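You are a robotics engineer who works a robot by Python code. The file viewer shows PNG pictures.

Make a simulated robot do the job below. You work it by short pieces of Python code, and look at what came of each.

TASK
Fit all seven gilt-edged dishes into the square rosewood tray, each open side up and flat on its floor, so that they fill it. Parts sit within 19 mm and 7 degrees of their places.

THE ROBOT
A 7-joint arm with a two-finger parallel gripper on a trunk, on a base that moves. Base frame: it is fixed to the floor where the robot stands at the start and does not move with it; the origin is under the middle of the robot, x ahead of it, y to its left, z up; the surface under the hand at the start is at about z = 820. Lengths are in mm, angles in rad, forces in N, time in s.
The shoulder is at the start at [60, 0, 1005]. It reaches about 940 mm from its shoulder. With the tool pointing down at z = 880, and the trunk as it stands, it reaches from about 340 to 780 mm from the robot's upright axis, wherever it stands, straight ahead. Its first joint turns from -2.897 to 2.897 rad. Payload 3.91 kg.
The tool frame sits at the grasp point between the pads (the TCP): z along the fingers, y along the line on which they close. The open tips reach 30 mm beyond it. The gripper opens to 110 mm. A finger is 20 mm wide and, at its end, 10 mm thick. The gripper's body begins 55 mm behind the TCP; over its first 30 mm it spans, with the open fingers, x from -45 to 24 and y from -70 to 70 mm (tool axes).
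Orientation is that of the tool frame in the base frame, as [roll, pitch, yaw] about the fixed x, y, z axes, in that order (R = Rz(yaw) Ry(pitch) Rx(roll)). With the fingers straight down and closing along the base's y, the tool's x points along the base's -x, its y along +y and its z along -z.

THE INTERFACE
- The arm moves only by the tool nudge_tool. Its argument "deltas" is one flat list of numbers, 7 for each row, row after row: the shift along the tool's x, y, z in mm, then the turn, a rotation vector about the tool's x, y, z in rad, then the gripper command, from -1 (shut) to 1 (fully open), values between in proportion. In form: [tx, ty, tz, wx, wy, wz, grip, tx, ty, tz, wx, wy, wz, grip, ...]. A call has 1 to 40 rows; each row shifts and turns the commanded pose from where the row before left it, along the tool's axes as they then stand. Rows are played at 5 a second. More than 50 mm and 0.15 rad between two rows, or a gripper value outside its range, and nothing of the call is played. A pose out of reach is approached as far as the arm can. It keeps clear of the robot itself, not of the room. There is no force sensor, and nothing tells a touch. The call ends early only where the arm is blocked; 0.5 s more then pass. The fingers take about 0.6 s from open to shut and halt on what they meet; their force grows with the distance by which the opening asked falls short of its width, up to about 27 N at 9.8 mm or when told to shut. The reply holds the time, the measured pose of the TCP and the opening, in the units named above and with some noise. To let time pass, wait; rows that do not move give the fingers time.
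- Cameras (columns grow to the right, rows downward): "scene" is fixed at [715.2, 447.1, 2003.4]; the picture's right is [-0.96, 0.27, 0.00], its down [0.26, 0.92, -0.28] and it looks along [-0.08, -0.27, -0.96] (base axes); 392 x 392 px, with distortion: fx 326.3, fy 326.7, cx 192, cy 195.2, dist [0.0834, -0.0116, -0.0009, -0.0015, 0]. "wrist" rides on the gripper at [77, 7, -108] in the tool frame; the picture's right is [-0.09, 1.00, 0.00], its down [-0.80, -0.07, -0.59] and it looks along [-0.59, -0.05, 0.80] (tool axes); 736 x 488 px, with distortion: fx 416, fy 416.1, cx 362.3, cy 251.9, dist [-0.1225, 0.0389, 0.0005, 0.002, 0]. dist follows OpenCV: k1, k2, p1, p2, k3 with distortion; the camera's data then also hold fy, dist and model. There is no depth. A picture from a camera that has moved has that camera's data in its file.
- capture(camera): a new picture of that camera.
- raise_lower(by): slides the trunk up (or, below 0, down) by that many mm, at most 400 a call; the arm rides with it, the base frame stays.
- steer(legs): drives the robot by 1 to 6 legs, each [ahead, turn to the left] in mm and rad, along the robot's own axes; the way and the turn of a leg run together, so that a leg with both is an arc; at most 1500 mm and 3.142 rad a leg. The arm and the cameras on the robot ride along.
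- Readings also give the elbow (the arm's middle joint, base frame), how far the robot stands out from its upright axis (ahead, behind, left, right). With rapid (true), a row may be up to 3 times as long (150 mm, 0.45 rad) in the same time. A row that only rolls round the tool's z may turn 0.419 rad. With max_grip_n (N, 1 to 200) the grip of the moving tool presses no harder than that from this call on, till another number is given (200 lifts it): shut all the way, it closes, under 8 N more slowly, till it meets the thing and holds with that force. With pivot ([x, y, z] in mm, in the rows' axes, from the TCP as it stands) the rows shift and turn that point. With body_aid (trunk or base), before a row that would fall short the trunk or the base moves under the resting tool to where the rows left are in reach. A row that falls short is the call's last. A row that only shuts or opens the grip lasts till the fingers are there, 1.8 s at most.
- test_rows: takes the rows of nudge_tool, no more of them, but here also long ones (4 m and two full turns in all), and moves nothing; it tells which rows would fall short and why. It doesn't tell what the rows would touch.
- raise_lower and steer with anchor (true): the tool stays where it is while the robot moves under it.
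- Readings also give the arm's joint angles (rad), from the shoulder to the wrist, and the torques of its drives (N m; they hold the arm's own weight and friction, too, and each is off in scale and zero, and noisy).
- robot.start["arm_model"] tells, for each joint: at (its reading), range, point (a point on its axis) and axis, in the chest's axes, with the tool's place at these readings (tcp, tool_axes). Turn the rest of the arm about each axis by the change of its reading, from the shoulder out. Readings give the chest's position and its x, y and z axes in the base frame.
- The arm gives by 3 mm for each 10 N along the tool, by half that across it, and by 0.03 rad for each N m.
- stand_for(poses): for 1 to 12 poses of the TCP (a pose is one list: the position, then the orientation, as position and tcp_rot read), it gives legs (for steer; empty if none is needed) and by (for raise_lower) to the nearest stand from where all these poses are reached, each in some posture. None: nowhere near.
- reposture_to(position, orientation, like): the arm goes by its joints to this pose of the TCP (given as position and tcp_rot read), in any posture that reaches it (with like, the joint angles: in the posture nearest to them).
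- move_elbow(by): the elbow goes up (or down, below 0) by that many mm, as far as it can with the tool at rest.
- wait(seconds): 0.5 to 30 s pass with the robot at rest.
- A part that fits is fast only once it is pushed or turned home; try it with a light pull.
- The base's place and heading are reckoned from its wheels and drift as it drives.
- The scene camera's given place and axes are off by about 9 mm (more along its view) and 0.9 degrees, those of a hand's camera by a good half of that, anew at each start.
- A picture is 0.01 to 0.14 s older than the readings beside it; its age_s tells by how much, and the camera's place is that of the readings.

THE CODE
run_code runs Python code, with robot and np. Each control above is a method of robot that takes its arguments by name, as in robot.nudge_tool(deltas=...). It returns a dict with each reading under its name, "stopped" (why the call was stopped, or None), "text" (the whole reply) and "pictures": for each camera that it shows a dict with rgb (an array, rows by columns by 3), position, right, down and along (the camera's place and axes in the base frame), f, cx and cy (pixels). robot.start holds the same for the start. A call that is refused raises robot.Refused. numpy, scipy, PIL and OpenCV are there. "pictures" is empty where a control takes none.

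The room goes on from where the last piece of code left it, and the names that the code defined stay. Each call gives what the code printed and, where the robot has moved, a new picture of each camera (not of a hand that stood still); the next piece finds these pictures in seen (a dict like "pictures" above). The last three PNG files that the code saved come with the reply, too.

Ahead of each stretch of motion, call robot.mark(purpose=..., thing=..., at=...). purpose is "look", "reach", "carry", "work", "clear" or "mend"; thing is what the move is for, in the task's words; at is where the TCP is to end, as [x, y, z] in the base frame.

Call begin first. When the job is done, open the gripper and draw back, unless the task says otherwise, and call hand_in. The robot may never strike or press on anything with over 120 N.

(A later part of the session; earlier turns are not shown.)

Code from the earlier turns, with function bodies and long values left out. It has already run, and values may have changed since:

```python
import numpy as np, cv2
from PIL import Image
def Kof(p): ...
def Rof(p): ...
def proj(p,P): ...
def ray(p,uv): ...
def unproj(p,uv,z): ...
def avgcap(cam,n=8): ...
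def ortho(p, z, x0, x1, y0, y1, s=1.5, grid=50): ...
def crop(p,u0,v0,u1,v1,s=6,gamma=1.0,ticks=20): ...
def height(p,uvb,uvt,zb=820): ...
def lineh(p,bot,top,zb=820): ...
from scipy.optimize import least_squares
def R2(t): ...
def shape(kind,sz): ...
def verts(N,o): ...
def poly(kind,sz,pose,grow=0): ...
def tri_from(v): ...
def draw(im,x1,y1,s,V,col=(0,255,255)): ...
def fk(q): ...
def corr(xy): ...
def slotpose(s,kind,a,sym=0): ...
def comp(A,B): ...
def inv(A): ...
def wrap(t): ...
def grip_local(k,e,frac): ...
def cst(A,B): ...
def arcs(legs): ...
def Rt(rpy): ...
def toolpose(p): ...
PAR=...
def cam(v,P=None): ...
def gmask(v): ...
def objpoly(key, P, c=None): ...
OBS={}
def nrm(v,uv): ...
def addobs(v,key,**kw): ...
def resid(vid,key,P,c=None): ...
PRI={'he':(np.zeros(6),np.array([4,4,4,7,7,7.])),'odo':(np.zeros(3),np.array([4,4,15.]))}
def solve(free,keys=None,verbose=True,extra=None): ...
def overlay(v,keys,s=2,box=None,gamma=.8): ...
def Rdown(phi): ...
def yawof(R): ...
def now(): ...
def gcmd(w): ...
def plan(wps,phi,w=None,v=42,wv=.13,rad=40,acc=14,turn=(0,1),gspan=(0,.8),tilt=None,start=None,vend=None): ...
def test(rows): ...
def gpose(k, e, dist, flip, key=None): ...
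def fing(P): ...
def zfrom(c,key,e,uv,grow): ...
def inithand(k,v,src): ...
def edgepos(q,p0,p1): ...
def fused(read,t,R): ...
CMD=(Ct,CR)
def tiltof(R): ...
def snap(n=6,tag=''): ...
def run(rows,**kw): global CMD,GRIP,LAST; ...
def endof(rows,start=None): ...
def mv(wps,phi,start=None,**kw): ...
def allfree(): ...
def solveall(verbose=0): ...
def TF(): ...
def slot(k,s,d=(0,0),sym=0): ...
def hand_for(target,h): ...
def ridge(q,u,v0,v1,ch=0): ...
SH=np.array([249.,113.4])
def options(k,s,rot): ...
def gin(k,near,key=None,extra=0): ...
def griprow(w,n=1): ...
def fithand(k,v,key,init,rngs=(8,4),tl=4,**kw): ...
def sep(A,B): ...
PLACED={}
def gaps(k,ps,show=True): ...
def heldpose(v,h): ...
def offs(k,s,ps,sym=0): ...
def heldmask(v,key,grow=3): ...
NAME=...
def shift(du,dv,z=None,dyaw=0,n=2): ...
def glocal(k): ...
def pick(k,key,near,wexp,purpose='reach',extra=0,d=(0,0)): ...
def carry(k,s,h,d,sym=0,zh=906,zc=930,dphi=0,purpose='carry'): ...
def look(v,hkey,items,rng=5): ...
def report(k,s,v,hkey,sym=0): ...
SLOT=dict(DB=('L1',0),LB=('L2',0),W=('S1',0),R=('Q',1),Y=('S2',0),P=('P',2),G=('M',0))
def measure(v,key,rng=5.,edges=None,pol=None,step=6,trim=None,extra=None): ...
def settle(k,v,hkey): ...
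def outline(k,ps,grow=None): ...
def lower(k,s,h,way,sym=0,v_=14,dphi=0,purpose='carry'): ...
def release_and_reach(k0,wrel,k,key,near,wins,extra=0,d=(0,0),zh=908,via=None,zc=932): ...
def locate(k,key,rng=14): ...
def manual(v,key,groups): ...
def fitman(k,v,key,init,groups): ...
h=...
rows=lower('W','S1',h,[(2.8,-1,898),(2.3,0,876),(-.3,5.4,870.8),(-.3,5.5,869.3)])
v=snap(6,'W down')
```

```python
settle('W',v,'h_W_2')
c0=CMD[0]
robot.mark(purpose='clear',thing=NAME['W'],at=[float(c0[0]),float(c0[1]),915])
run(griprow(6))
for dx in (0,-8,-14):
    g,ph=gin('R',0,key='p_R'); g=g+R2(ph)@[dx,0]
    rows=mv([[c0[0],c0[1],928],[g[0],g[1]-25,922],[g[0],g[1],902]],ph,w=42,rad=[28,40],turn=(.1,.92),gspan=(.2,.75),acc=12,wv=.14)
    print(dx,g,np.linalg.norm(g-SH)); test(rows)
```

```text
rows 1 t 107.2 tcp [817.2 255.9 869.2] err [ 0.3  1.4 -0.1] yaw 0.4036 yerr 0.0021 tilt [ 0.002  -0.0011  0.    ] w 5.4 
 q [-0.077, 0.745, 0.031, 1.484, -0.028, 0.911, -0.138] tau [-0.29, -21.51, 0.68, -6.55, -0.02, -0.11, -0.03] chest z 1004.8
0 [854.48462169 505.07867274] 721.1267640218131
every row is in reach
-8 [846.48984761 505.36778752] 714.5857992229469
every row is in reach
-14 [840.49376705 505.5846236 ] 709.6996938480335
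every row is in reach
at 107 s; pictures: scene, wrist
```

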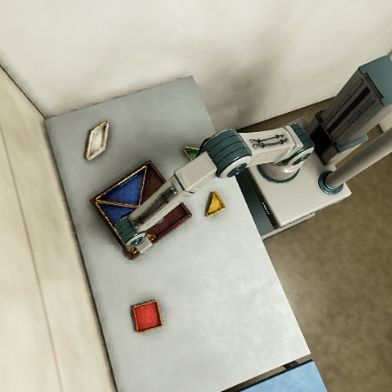

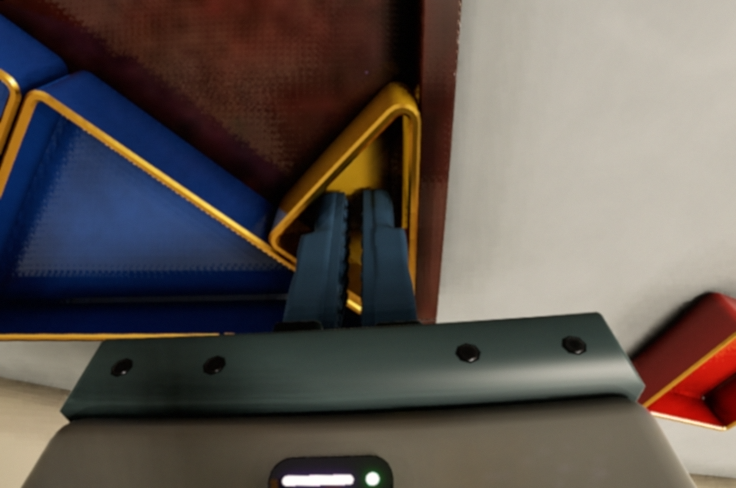

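```python
g,ph=gin('R',0,key='p_R'); g=g+R2(ph)@[-5,0]
robot.mark(purpose='reach',thing=NAME['R'],at=[float(g[0]),float(g[1]),859])
rows=np.vstack([mv([[c0[0],c0[1],926],[g[0],g[1],922],[g[0],g[1],859]],ph,w=38,rad=[28,24],turn=(.1,.75),gspan=(.2,.6),acc=12,vend=5,wv=.14),griprow(66.5,2)])
t=robot.test_rows(deltas=[float(x) for x in rows.ravel()])['text']; print(t)
if 'every row' in t:
    run(rows); v=snap(5,'R gripped'); h0=inithand('R',v,'p_R'); print(h0.round(3)); h=fithand('R',v,'h_R_0',h0)
    Image.fromarray(overlay(v,['h_R_0'])).save('a.png')
```

```text
every row is in reach
rows 17 t 115.5 tcp [849.2 506.3 860.3] err [-0.3  1.   1.3] yaw -0.0364 yerr -0.0002 tilt [-0.0035  0.0029  0.    ] w 56.3 
 q [-0.442, 1.201, -0.044, 0.597, 0.047, 1.344, 0.6] tau [-0.08, -26.62, 0.33, -7.47, -0.16, -0.04, -0.01] chest z 1004.8
[ -5.325   1.027  -3.141 -12.397   0.      0.   ]
h_R_0 [ -4.805   0.163  -3.139 -12.923  -0.124   0.171] +- [0.107 0.128 0.004 0.193 3.979 3.973]
rms {(20, 'h_R_0'): (43, 0.39)}
at 118 s; pictures: scene, wrist, a.png
```

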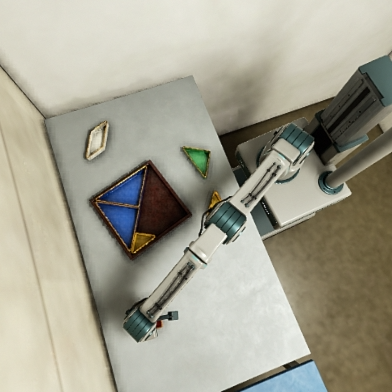

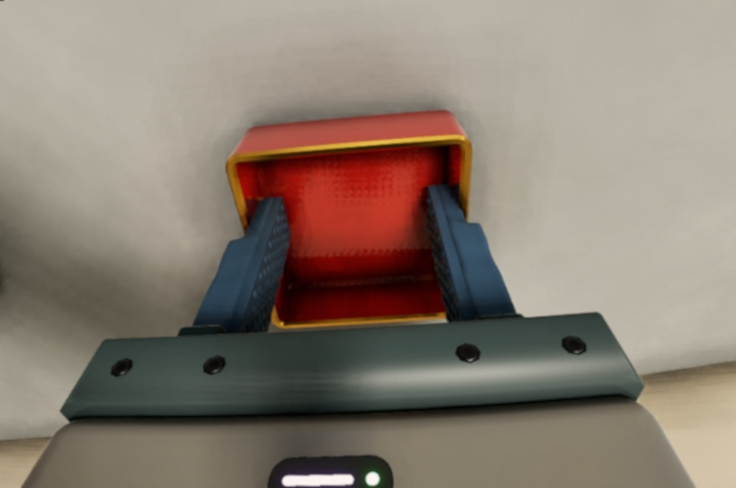

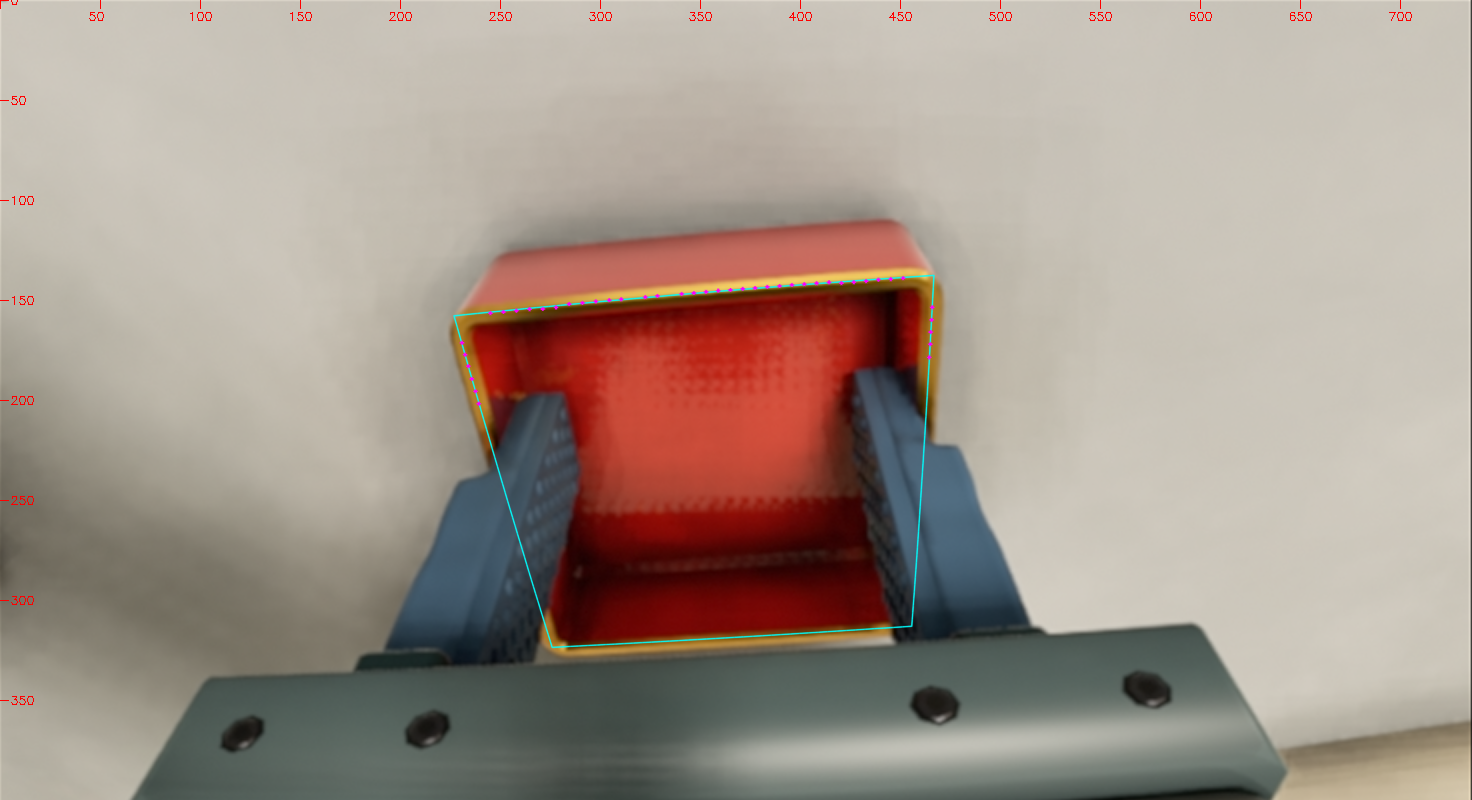

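```python
def addman(v,key,groups):
    old=OBS.get((v['id'],key)); manual(v,key,groups)
    if old is not None: ob=np.vstack([old[0],OBS[(v['id'],key)][0]]); OBS[(v['id'],key)]=(ob,nrm(v,ob[:,1:3]))
addman(v,'h_R_0',[[(300,324),(360,321),(430,317)]]); PRI['h_R_0'][1][3]=.7; PRI['s_R']=(np.array([39.7]),np.array([.3]))
solve(['h_R_0','s_R'],keys=[(v['id'],'h_R_0')]); h=PAR['h_R_0'].copy()
for sym in range(4): print(sym,hand_for(slot('R','Q',(0,0),sym),h))
for d in ((0,0),(1.5,-1),(2,0),(0,4),(-1,6),(-1.5,6.5),(-2,7)): print(d,gaps('R',slot('R','Q',d,1)))
sy=[s_ for s_ in range(4) if abs(hand_for(slot('R','Q',(0,0),s_),h)[1]-1.15)<.2][0]; SLOT['R']=('Q',sy)
xy,ph=hand_for(slot('R','Q',(0,.5),sy),h); c0=CMD[0]
rows=mv([[c0[0],c0[1],918],[xy[0],xy[1],930],[xy[0],xy[1],906]],ph,rad=[28,30],v=38,acc=9,wv=.14,turn=(.12,.92))
robot.mark(purpose='carry',thing=NAME['R'],at=[float(xy[0]),float(xy[1]),870])
t=robot.test_rows(deltas=[float(x) for x in rows.ravel()])['text']; print(t)
if 'every row' in t:
    run(rows); v=snap(6,'R hover'); PAR['h_R_1']=h.copy()
    Image.fromarray(overlay(v,['h_R_1','to','ti','i_DB','i_LB','i_W'],gamma=.6)).save('a.png')
```

```text
h_R_0 [ -4.743   0.163  -3.139 -12.322 -10.803  -1.852] +- [0.411 0.118 0.004 0.568 2.176 3.729]
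s_R [39.75] +- [0.177]
rms {(20, 'h_R_0'): (46, 0.42)}
0 (array([763.01394947, 199.42061091]), np.float64(-0.4250521126266662))
1 (array([765.16397889, 193.06238336]), np.float64(1.1457442141682304))
2 (array([771.52220644, 195.21241277]), np.float64(2.716540540963127))
3 (array([769.37217703, 201.57064032]), np.float64(-1.9958484394215628))
(0, 0) {'left': 3.0, 'DB': 7.2, 'LB': 4.8, 'W': 7.5}
(1.5, -1) {'left': 4.5, 'DB': 6.8, 'LB': 4.4, 'W': 9.3}
(2, 0) {'left': 5.0, 'DB': 5.8, 'LB': 3.4, 'W': 8.9}
(0, 4) {'left': 3.0, 'DB': 7.2, 'LB': 1.9, 'W': 4.7}
(-1, 6) {'left': 2.0, 'DB': 8.2, 'LB': 1.2, 'W': 2.6}
(-1.5, 6.5) {'left': 1.5, 'DB': 8.7, 'LB': 1.2, 'W': 1.9}
(-2, 7) {'left': 1.0, 'DB': 9.3, 'LB': 1.2, 'W': 1.2}
every row is in reach
rows 16 t 122.4 tcp [765.8 194.4 906.1] err [0.2 1.1 0.1] yaw 1.1451 yerr -0.0006 tilt [ 0.0007 -0.0012  0.    ] w 56.3 
 q [0.134, 0.559, 0.188, 1.723, -0.129, 0.871, -0.885] tau [-0.19, -19.17, 1.55, -7.45, -0.14, -0.09, 0.03] chest z 1004.8
at 125 s; pictures: scene, wrist, a.png
```

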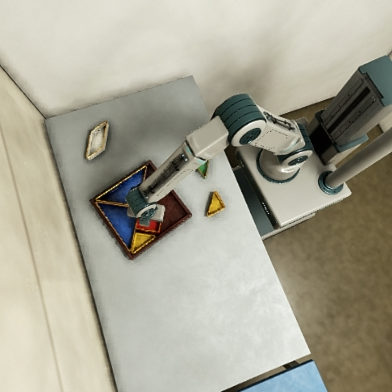

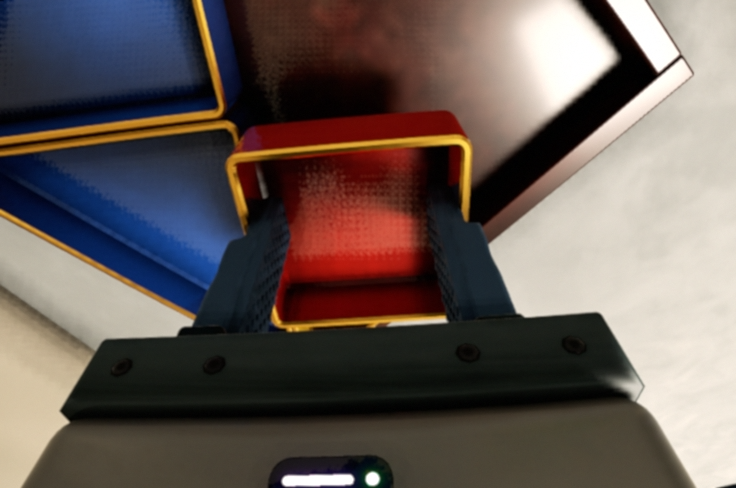

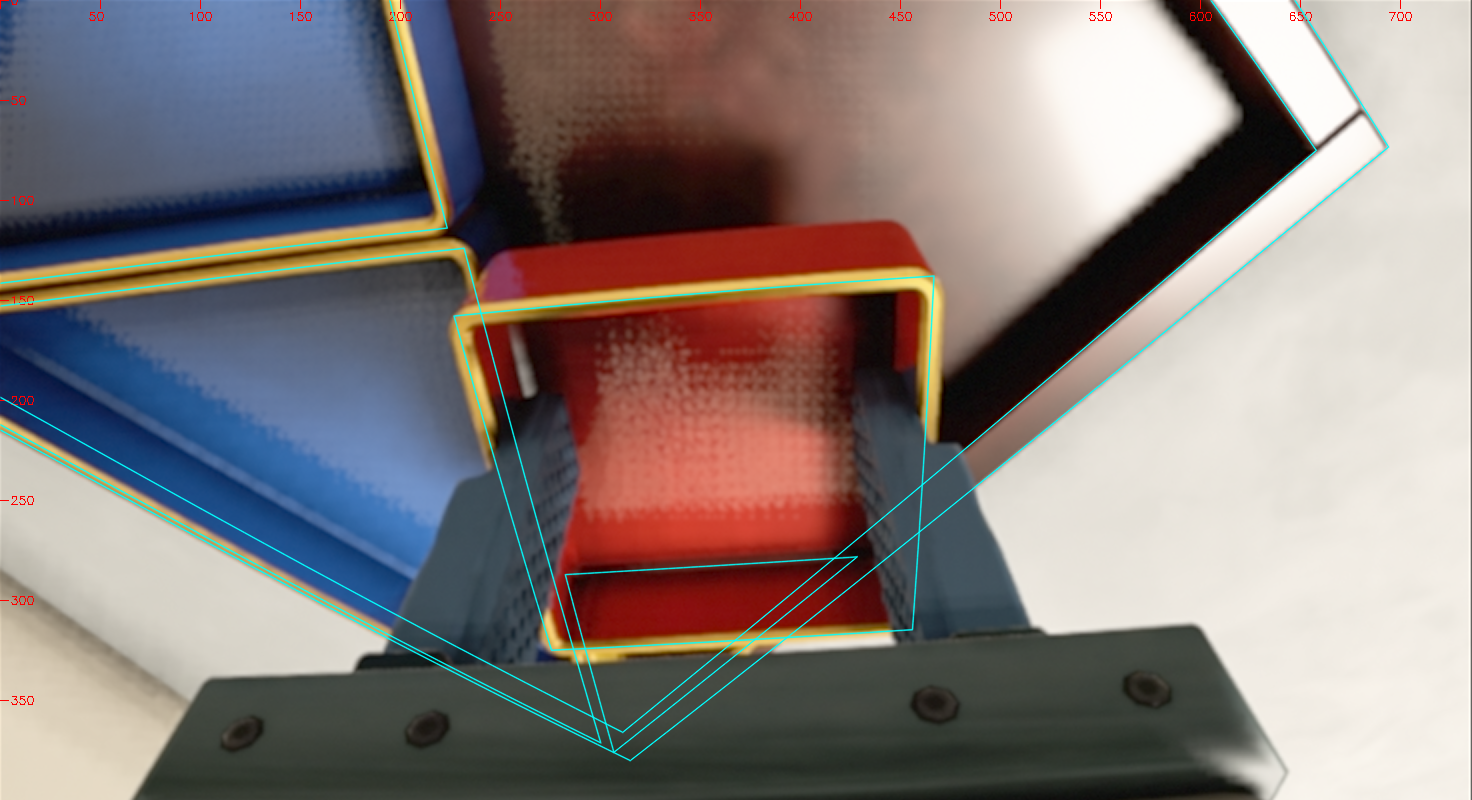

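```python
h=fithand('R',v,'h_R_1',h,rngs=(4,3)); addman(v,'h_R_1',[[(300,323.7),(360,320.7),(430,316.7)]]); PRI['h_R_1'][1][3]=.7; solve(['h_R_1'],keys=[(v['id'],'h_R_1')]); h=PAR['h_R_1'].copy()
look(v,'h_R_1',[('ti',[2,3]),('i_DB',None),('i_LB',[0,2])],rng=4); solveall(0); report('R','Q',v,'h_R_1',sy)
if min(gaps('R',slot('R','Q',(.5,.5),sy)).values())>3:
    run(lower('R','Q',h,[(.3,.5,899),(.3,1.2,877),(-.8,6.0,871.9),(-.8,6.1,870.2)],sym=sy))
    v=snap(6,'R down'); PAR['h_R_2']=h.copy()
    look(v,'h_R_2',[('ti',[2,3]),('i_DB',None),('i_LB',[0])],rng=4); solveall(0); report('R','Q',v,'h_R_2',sy)
    Image.fromarray(overlay(v,['h_R_2','to','ti','i_DB','i_LB','i_W'],gamma=.6)).save('a.png')
```

```text
h_R_1 [ -5.033   0.247  -3.14  -13.107 -11.014  -1.669] +- [0.106 0.121 0.004 0.198 3.982 3.978]
rms {(21, 'h_R_1'): (39, 0.29)}
h_R_1 [ -5.028   0.257  -3.14  -12.885 -15.673  -3.183] +- [0.103 0.105 0.004 0.141 2.097 3.687]
rms {(21, 'h_R_1'): (42, 0.29)}
[('ti', 64), ('i_DB', 48), ('i_LB', 35)]
tray [788.756 140.586   0.362] [121.36] zin [858.2] he [10.4  3.4 -7.4  3.7 -2.9 -3.3] dv [ 0.3 -0.  -0.2 -0.3 -0.4  0.5]
  DB [ 0.356  4.27  -0.006] {'right': 0.6, 'near': 14.7, 'far': 6.7, 'LB': 1.4}
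  LB [ 0.458  1.447 -0.001] {'left': 11.0, 'right': 10.0, 'far': -0.0, 'DB': 1.4, 'W': 0.1}
  W [-0.412  6.345 -0.003] {'left': 0.3, 'far': 2.6, 'LB': 0.1}
 held [-0.974  1.716 -0.   ] [892.4 893.8 893.9 892.6] {'left': 2.0, 'DB': 8.4, 'LB': 4.2, 'W': 5.6}
 rms {'h_R_1': (42, 0.29), 'ti': (64, 0.12), 'i_DB': (48, 0.18), 'i_LB': (35, 0.11)}
rows 9 t 127.9 tcp [770.3 196.4 870.6] err [-0.1  0.7  0.4] yaw 1.1454 yerr -0.0004 tilt [ 0.0005 -0.0014  0.    ] w 56.3 
 q [0.122, 0.625, 0.178, 1.726, -0.145, 0.803, -0.871] tau [-0.91, -20.14, 1.64, -6.87, -0.01, -0.02, 0.05] chest z 1004.8
[('ti', 78), ('i_DB', 48), ('i_LB', 31)]
tray [788.689 140.551   0.362] [121.35] zin [858.2] he [10.4  3.4 -7.4  3.6 -2.8 -3.3] dv [ 0.4  0.3 -0.2 -0.1 -0.2 -0.1]
  DB [ 0.404  4.268 -0.006] {'right': 0.6, 'near': 14.7, 'far': 6.7, 'LB': 1.4}
  LB [ 0.5    1.461 -0.001] {'left': 11.0, 'right': 9.9, 'far': -0.1, 'DB': 1.4, 'W': 0.1}
  W [-0.427  6.423 -0.003] {'left': 0.3, 'far': 2.5, 'LB': 0.1}
 held [-1.607  6.857 -0.   ] [856.8 858.2 858.4 857. ] {'left': 1.4, 'DB': 9.1, 'LB': 1.0, 'W': 1.6}
 rms {'ti': (78, 0.08), 'i_DB': (48, 0.12), 'i_LB': (31, 0.07)}
at 131 s; pictures: scene, wrist, a.png
```

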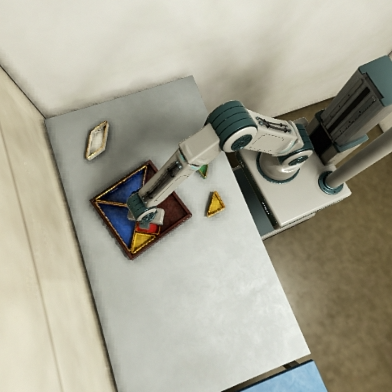

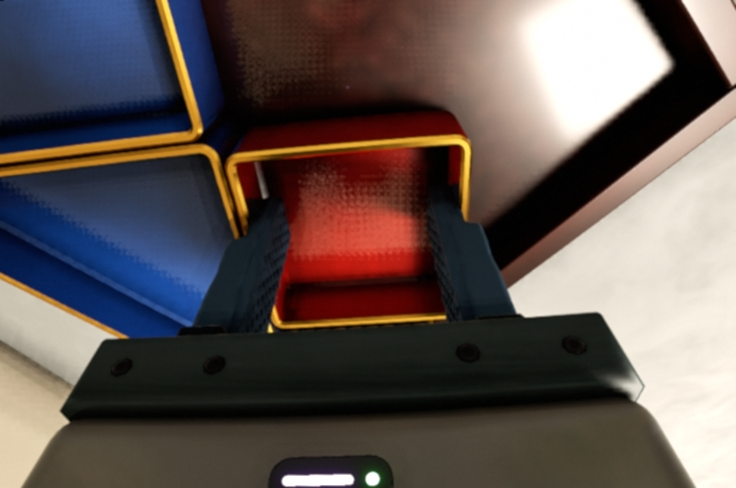

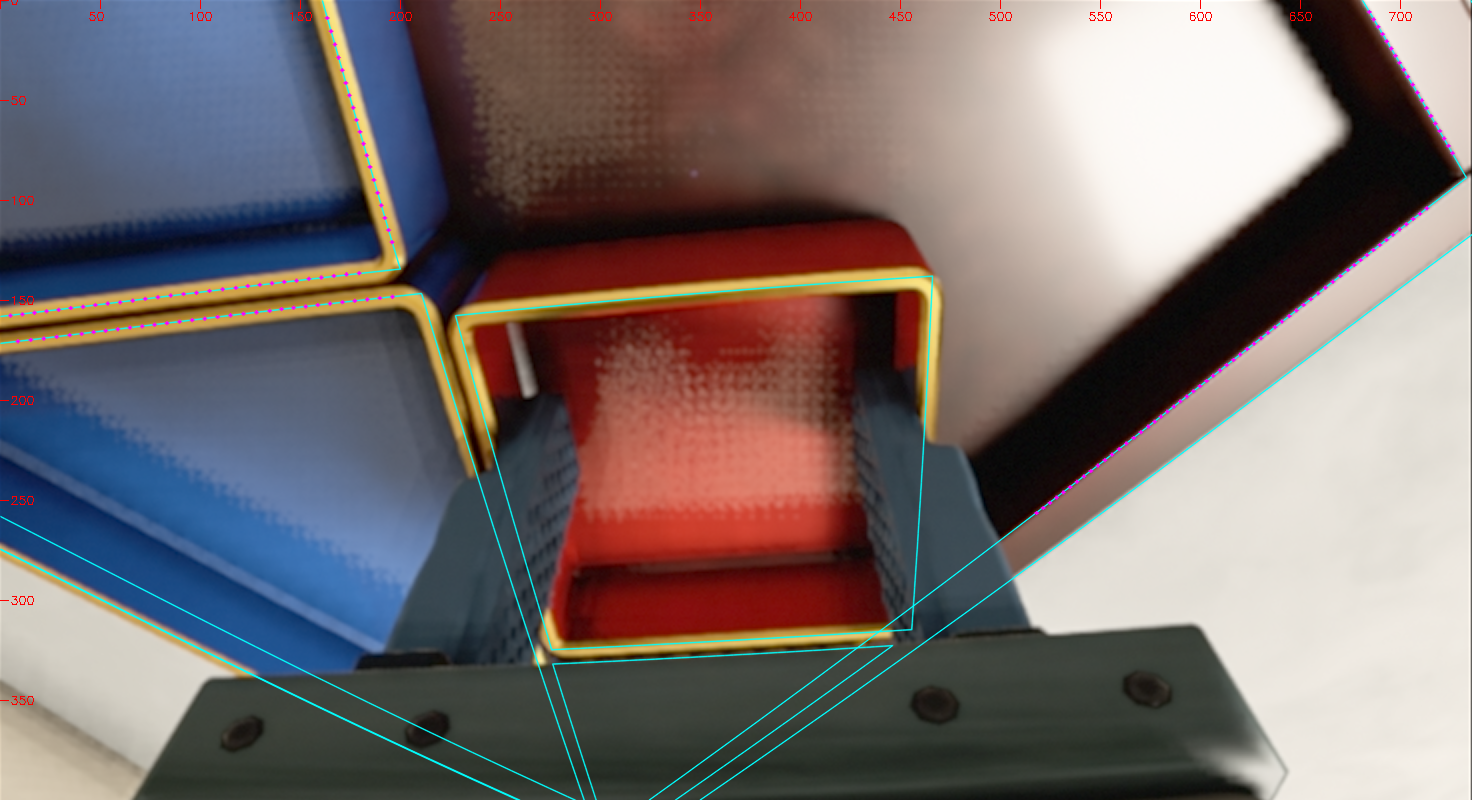

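```python
settle('R',v,'h_R_2')
rows=release_and_reach('R',38,'Y','p_Y',1.0,5,zh=903,zc=926)
g,ph=gin('Y',1.0,key='p_Y')
t=robot.test_rows(deltas=[float(x) for x in np.vstack([rows,mv([[g[0],g[1],859]],ph,start=endof(rows))]).ravel()])['text']; print(t)
if 'every row' in t:
    run(rows); v=snap(6,'above Y'); Image.fromarray(overlay(v,['p_Y'],box=(180,0,560,300),s=4)).save('a.png')
```

```text
[521.45824838 205.87922742] 0.9863054055657661
rows 1 t 131.8 tcp [770.3 196.5 870.6] err [-0.1  0.7  0.4] yaw 1.1453 yerr -0.0004 tilt [ 0.0006 -0.0015  0.    ] w 38.6 
 q [0.122, 0.625, 0.178, 1.726, -0.145, 0.803, -0.871] tau [-0.52, -19.21, 1.73, -5.93, 0.01, -0.16, -0.02] chest z 1004.9
every row is in reach
rows 11 t 134.4 tcp [521.2 205.2 903.1] err [-0.3 -0.7  0.1] yaw 0.9913 yerr 0.005 tilt [-0.0011  0.0032  0.    ] w 4.6 
 q [0.054, 0.075, 0.241, 2.491, -0.035, 0.581, -0.627] tau [0.1, -8.19, 0.42, -5.21, 0.08, -0.07, -0.05] chest z 1004.8
at 134 s; pictures: scene, wrist, a.png
```

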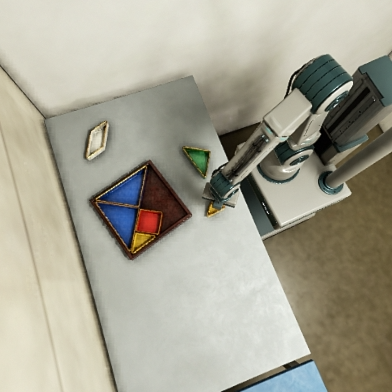

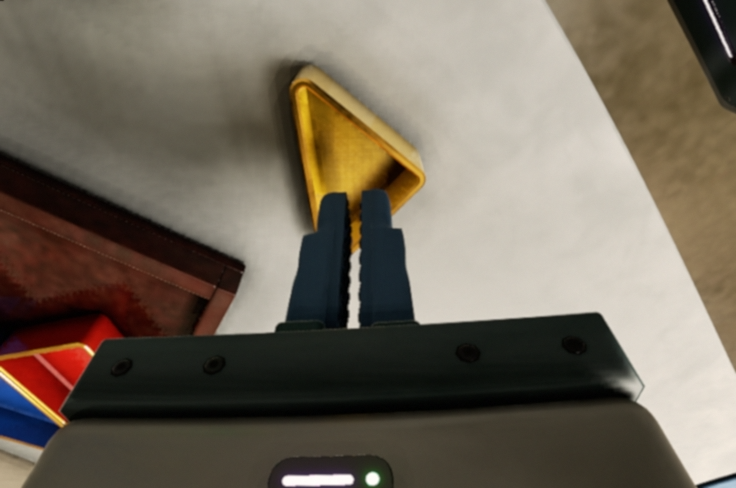

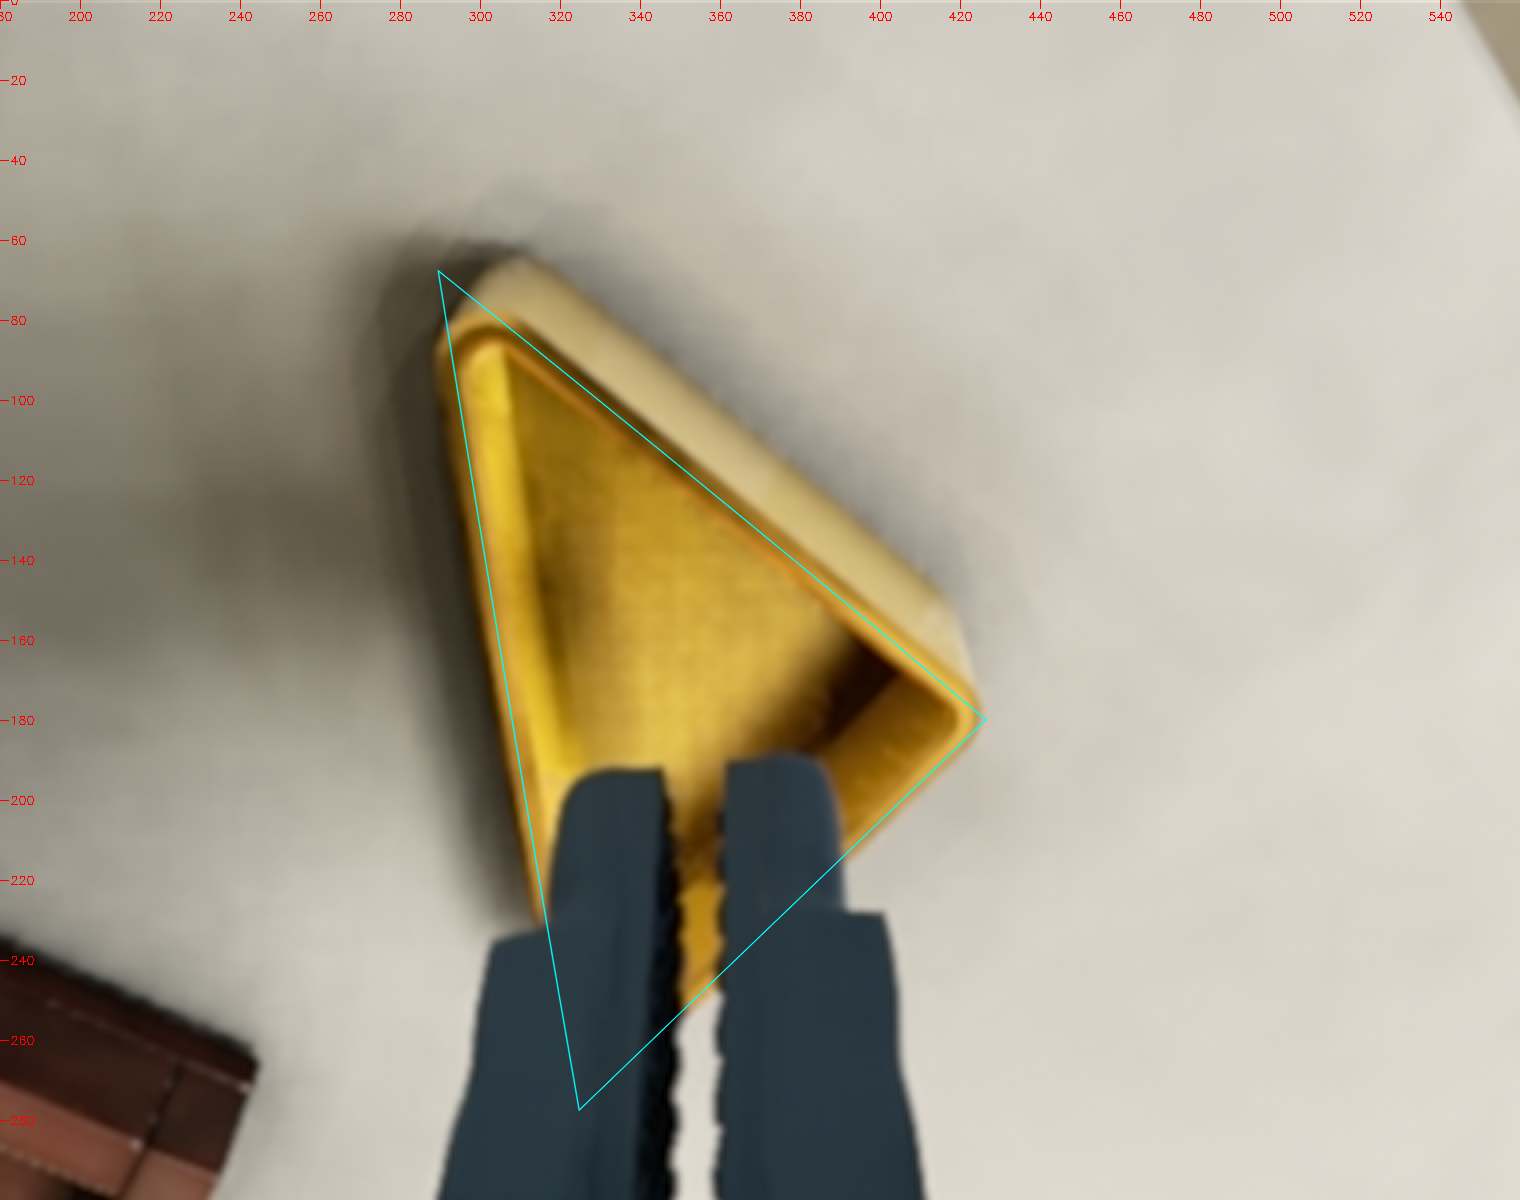

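```python
manual(v,'p_Y',[[(320,92),(360,124.5),(400,158)],[(294.3,100),(300.5,140),(307.5,180),(314,220)],[(415,190),(398,206.5),(355,247.5)]])
solve(['p_Y'],keys=[(v['id'],'p_Y')])
v,h,ok=pick('Y','p_Y',1.0,19.8); print(ok)
PAR['h_Y_0']=inithand('Y',v,'p_Y')
Image.fromarray(overlay(v,['h_Y_0'],box=(200,60,520,340),s=4.5)).save('b.png')
```

```text
p_Y [521.477 205.575  -1.372] +- [0.089 0.094 0.003]
rms {(23, 'p_Y'): (10, 0.15)}
rows 7 t 140.7 tcp [522.2 205.8 860.1] err [0.6 0.3 1.1] yaw 0.983 yerr -0.0009 tilt [ 0.0038  0.0016 -0.    ] w 19.5 
 q [0.019, 0.204, 0.215, 2.527, -0.119, 0.417, -0.534] tau [0.08, -9.81, 0.86, -4.21, 0.04, -0.16, -0.06] chest z 1004.8
[  0.576  -0.477   0.786 -12.179   0.      0.   ]
h_Y_0 [ -0.355   0.426   0.8   -12.003   0.011   0.001] +- [3.574 3.673 0.008 2.926 4.    4.   ]
rms {(24, 'h_Y_0'): (10, 0.06)}
True
at 143 s; pictures: scene, wrist, b.png
```

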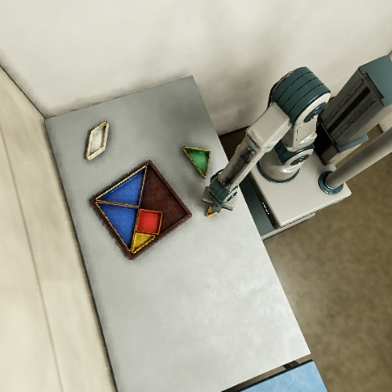

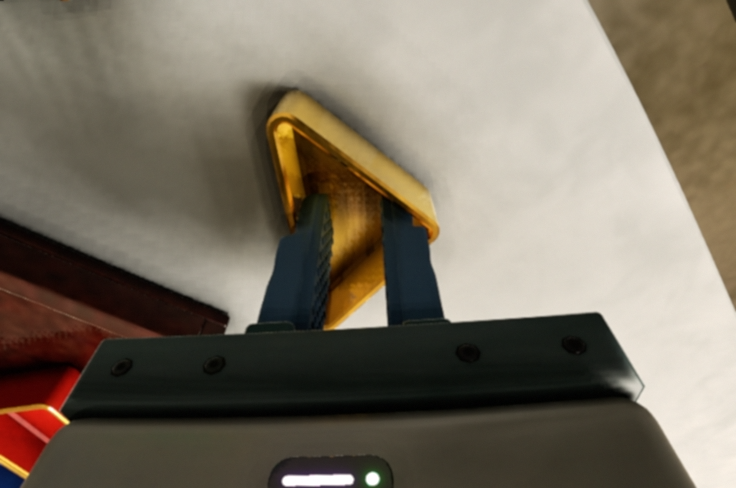

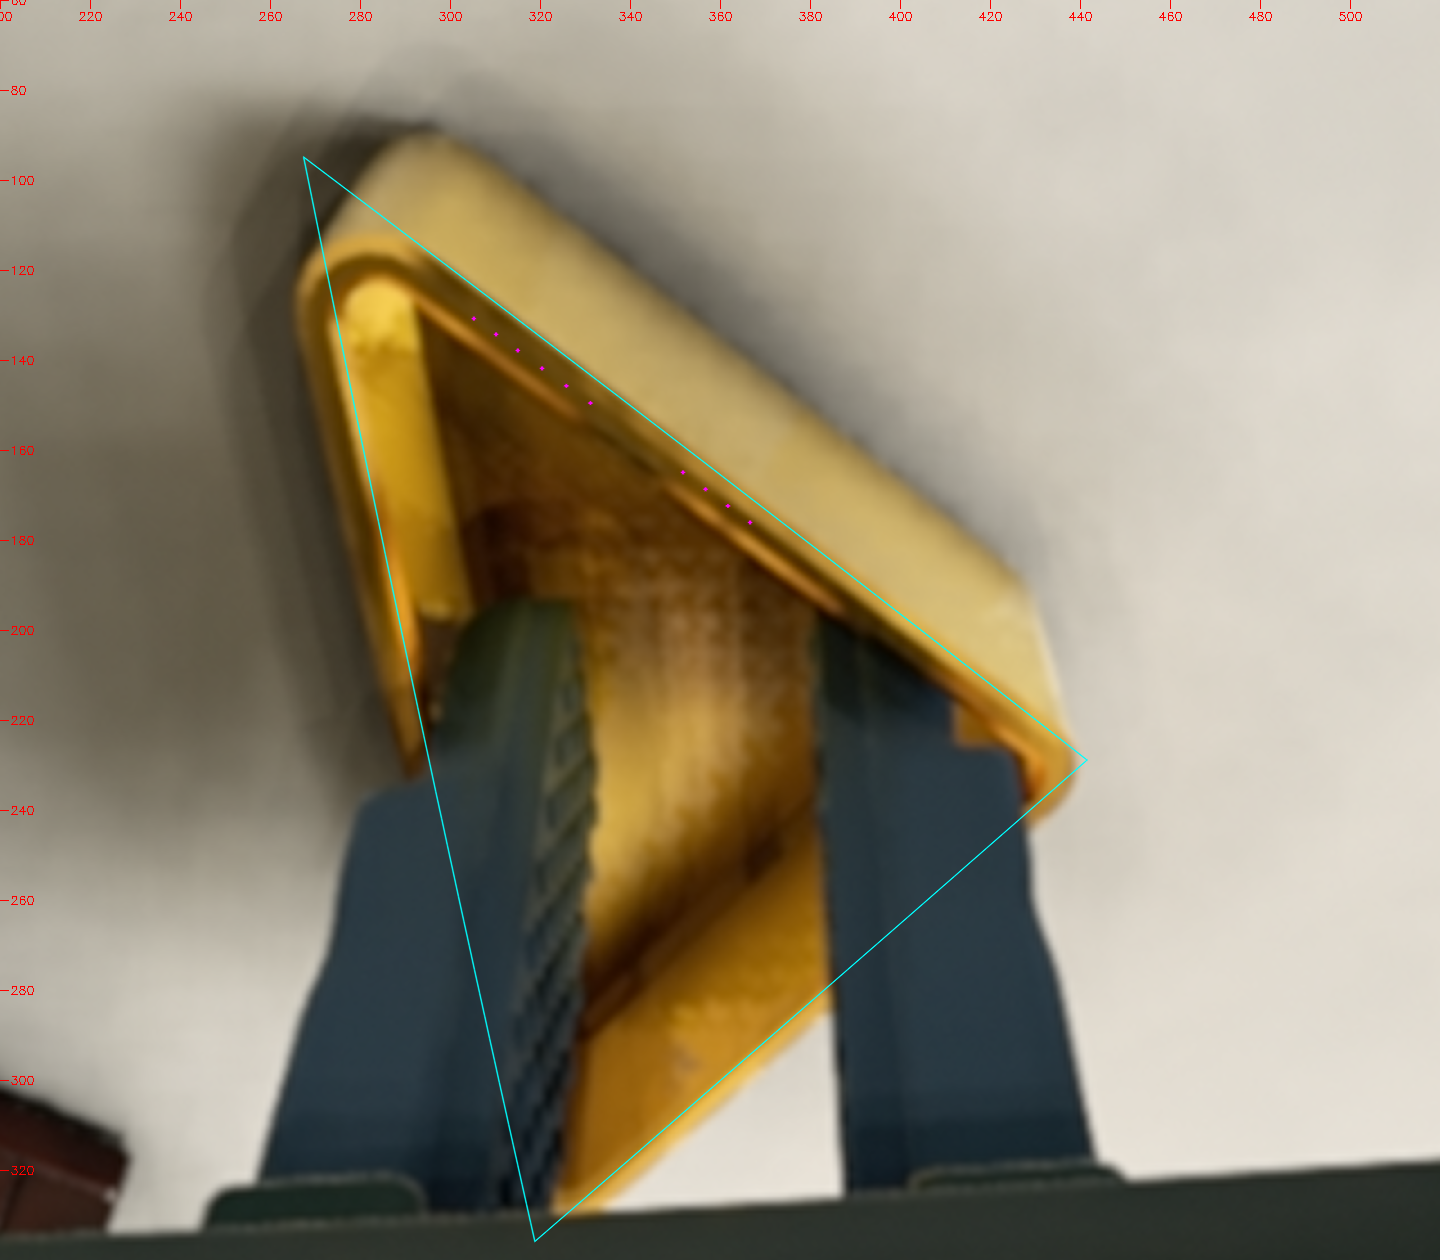

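```python
h=fitman('Y',v,'h_Y_0',[0,0,.785,-11.9,0,0],[[(305,130.5),(331,149.5),(367,176),(415,212.5)],[(272.5,140),(280,172),(287,203),(291,222)],[(380,285.5),(355,306),(335,323)]])
def fitgaps(k,s,want,sym=0,x0=(0,0)):
    def f(d):
        T=TF(); ps=slot(k,s,d,sym); A=outline(k,ps); L=(A-T[:2])@R2(T[2]); h_=PAR['ti'][0]-.3
        g={'left':h_+L[:,0].min(),'right':h_-L[:,0].max(),'near':h_+L[:,1].min(),'far':h_-L[:,1].max()}
        return [(g[j] if j in g else sep(A,outline(j,PAR[PLACED[j]])))-w for j,w in want.items()]
    d=least_squares(f,x0).x; print(want,d.round(2),gaps(k,slot(k,s,d,sym))); return d
d1=fitgaps('Y','S2',dict(DB=4,R=4)); d2=fitgaps('Y','S2',dict(DB=1.2,R=1.2))
rows=carry('Y','S2',h,d1,zh=905); t=robot.test_rows(deltas=[float(x) for x in rows.ravel()])['text']; print(t,rows[:,5].sum())
if 'every row' in t:
    run(rows); v=snap(6,'Y hover'); PAR['h_Y_1']=h.copy()
    Image.fromarray(overlay(v,['h_Y_1','to','ti','i_DB','i_LB','i_R'],gamma=.6)).save('a.png')
    Image.fromarray(overlay(v,['h_Y_1'],box=(200,60,520,340),s=4)).save('b.png')
```

```text
h_Y_0 [ -0.454   0.322   0.796 -11.815   1.964  -0.552] +- [0.184 0.09  0.003 0.335 3.709 3.949]
rms {(24, 'h_Y_0'): (11, 0.41)}
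{'DB': 4, 'R': 4} [-1.74  5.1 ] {'DB': 4.0, 'LB': 2.9, 'R': 4.0}
{'DB': 1.2, 'R': 1.2} [-1.73  9.07] {'DB': 1.2, 'LB': -0.8, 'R': 1.2}
to [759.75173663 131.93247187] -1.2189608791798232
every row is in reach 2.2029072601740096
rows 22 t 148.6 tcp [760.1 132.5 904.9] err [ 0.4  0.6 -0.1] yaw -1.2148 yerr 0.0041 tilt [ 0.0015  0.0011 -0.    ] w 20.1 
 q [-0.009, 0.534, -0.159, 1.765, 0.108, 0.853, 1.164] tau [-0.77, -18.47, 0.19, -6.69, -0.03, -0.22, 0.05] chest z 1004.8
at 152 s; pictures: scene, wrist, a.png, b.png
```

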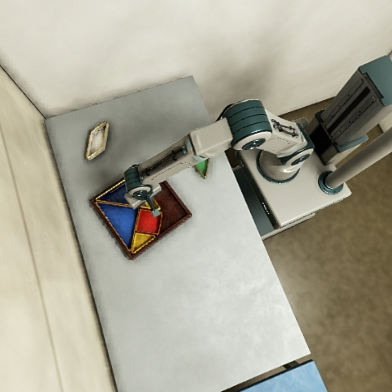

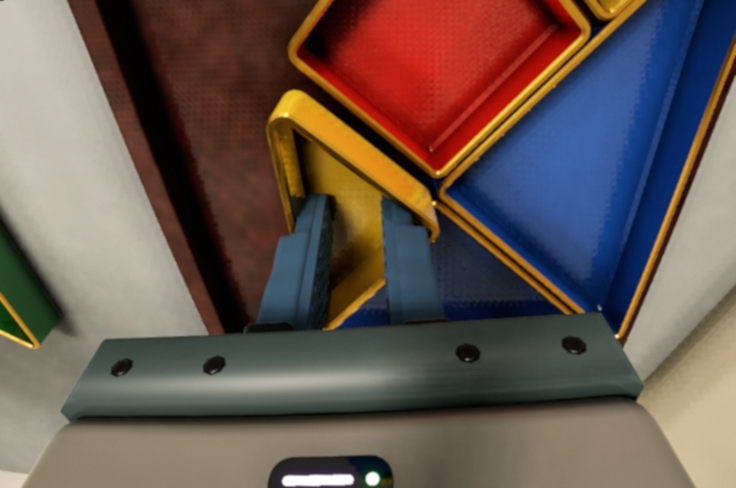

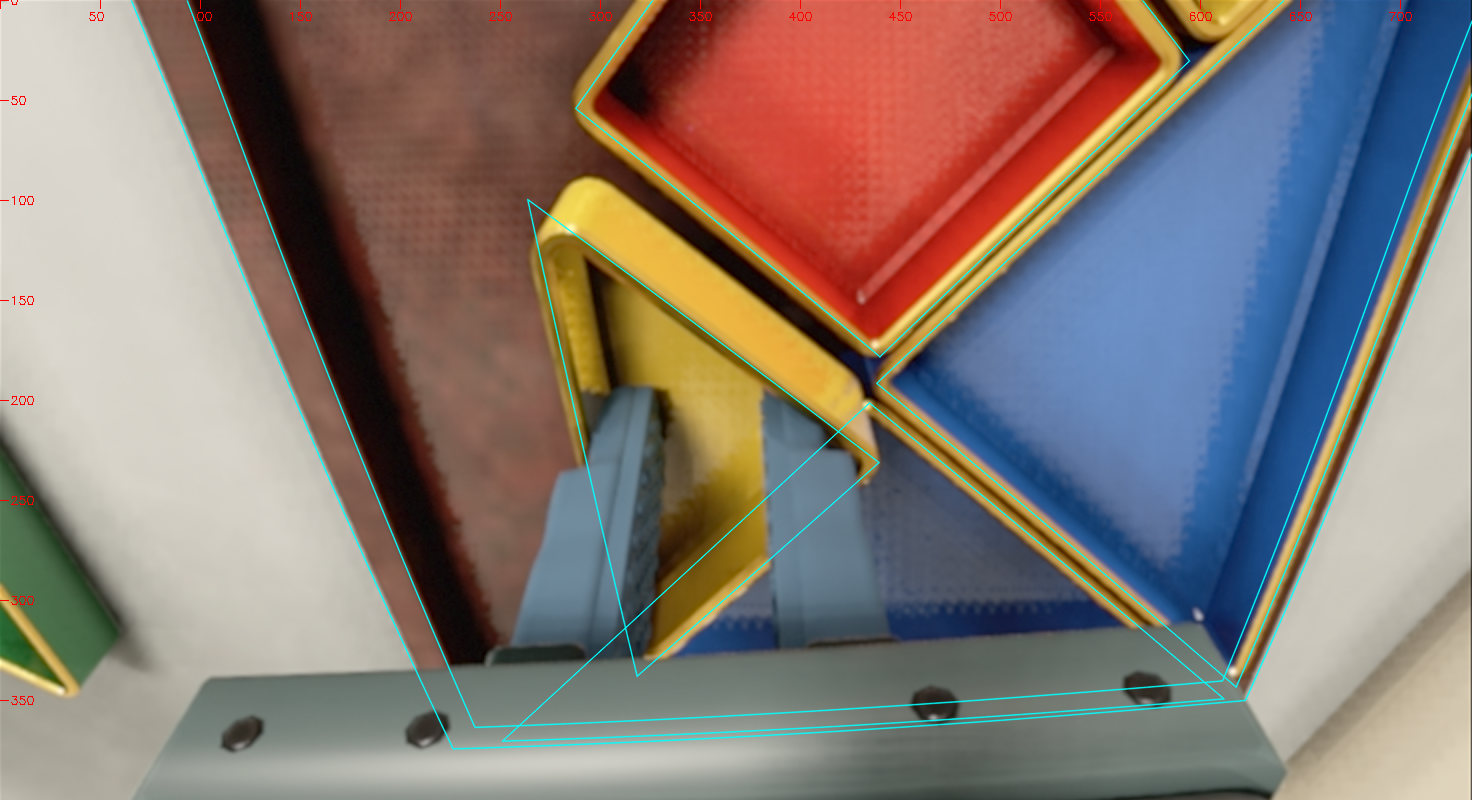

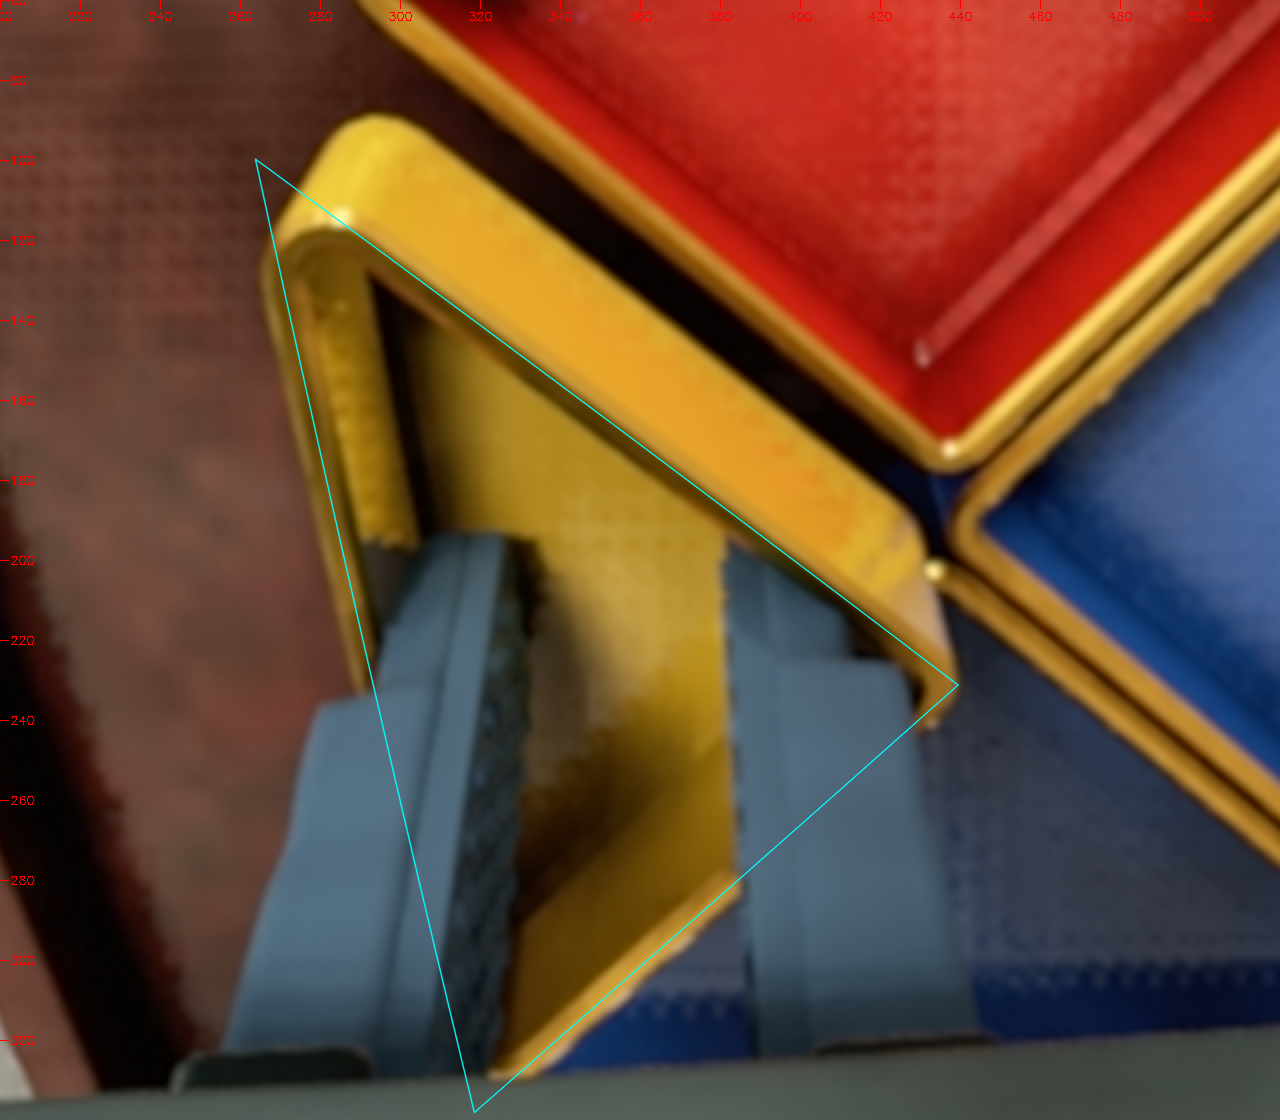

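```python
look(v,'h_Y_1',[('to',[3]),('ti',[3]),('i_DB',None),('i_LB',None),('i_R',None),('p_G',None)],rng=4); solveall(0); report('Y','S2',v,'h_Y_1')
d1=fitgaps('Y','S2',dict(DB=4,R=4)); d2=fitgaps('Y','S2',dict(DB=1.5,R=2.0))
run(lower('Y','S2',h,[(*d1,898),(*d1,877),(*d2,871.4),(*d2,869.7)]))
v=snap(6,'Y down'); PAR['h_Y_2']=h.copy()
look(v,'h_Y_2',[('to',[3]),('ti',[3]),('i_DB',None),('i_LB',None),('i_R',None)],rng=4); solveall(0); report('Y','S2',v,'h_Y_2')
Image.fromarray(overlay(v,['h_Y_2','to','ti','i_DB','i_LB','i_R'],gamma=.6)).save('a.png')
```

```text
[('to', 83), ('ti', 82), ('i_DB', 21), ('i_LB', 105), ('i_R', 43), ('p_G', 11)]
tray [788.868 140.572   0.363] [121.45] zin [858.1] he [10.4  3.5 -7.5  3.9 -2.4 -3.3] dv [ 0.2  0.1  0.6  0.4 -0.2  0.1]
  DB [ 0.303  3.977 -0.007] {'right': 0.7, 'near': 14.5, 'far': 7.2, 'LB': 1.4, 'R': 9.4}
  LB [ 0.453  1.081 -0.002] {'left': 11.1, 'right': 10.0, 'far': 0.3, 'DB': 1.4, 'W': -0.0, 'R': 1.5}
  W [-0.348  6.265 -0.004] {'left': 0.4, 'far': 2.7, 'LB': -0.0, 'R': 2.4}
  R [-1.527  6.125 -0.003] {'left': 1.9, 'DB': 9.4, 'LB': 1.5, 'W': 2.4}
 held [-2.218  5.643  0.004] [893.7 893.9 893.5] {'DB': 3.6, 'LB': 2.0, 'R': 2.8}
 rms {'to': (83, 0.18), 'ti': (82, 0.22), 'i_DB': (21, 0.1), 'i_LB': (105, 0.16), 'i_R': (43, 0.12), 'p_G': (11, 0.08)}
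{'DB': 4, 'R': 4} [-1.63  4.69] {'DB': 4.0, 'LB': 3.0, 'R': 4.0}
{'DB': 1.5, 'R': 2.0} [-1.27  7.88] {'DB': 1.5, 'LB': -0.2, 'R': 2.0}
rows 9 t 154.2 tcp [763.  132.4 870.2] err [ 0.3 -0.   0.5] yaw -1.2148 yerr 0.0035 tilt [ 0.0024 -0.      0.    ] w 20.1 
 q [-0.003, 0.597, -0.152, 1.777, 0.12, 0.78, 1.155] tau [-0.58, -19.43, -0.4, -6.5, 0.06, -0.21, -0.07] chest z 1004.8
[('to', 74), ('ti', 82), ('i_DB', 11), ('i_LB', 89), ('i_R', 36)]
tray [788.782 140.517   0.363] [121.49] zin [858.3] he [10.5  3.6 -7.6  4.2 -2.2 -3.1] dv [ 0.5  0.4 -0.   0.3  0.8  0. ]
  DB [ 0.316  3.932 -0.006] {'right': 0.7, 'near': 14.5, 'far': 7.2, 'LB': 1.4, 'R': 9.4}
  LB [ 0.44   0.994 -0.001] {'left': 11.0, 'right': 10.0, 'far': 0.4, 'DB': 1.4, 'W': -0.1, 'R': 1.5}
  W [-0.345  6.33  -0.004] {'left': 0.4, 'far': 2.7, 'LB': -0.1, 'R': 2.5}
  R [-1.496  6.1   -0.003] {'left': 1.9, 'DB': 9.4, 'LB': 1.5, 'W': 2.5}
 held [-1.375  8.798  0.004] [858.3 858.6 858.3] {'DB': 0.8, 'LB': -1.1, 'R': 1.2}
 rms {'to': (74, 0.09), 'ti': (82, 0.4), 'i_DB': (11, 0.09), 'i_LB': (89, 0.17), 'i_R': (36, 0.07)}
at 157 s; pictures: scene, wrist, a.png
```

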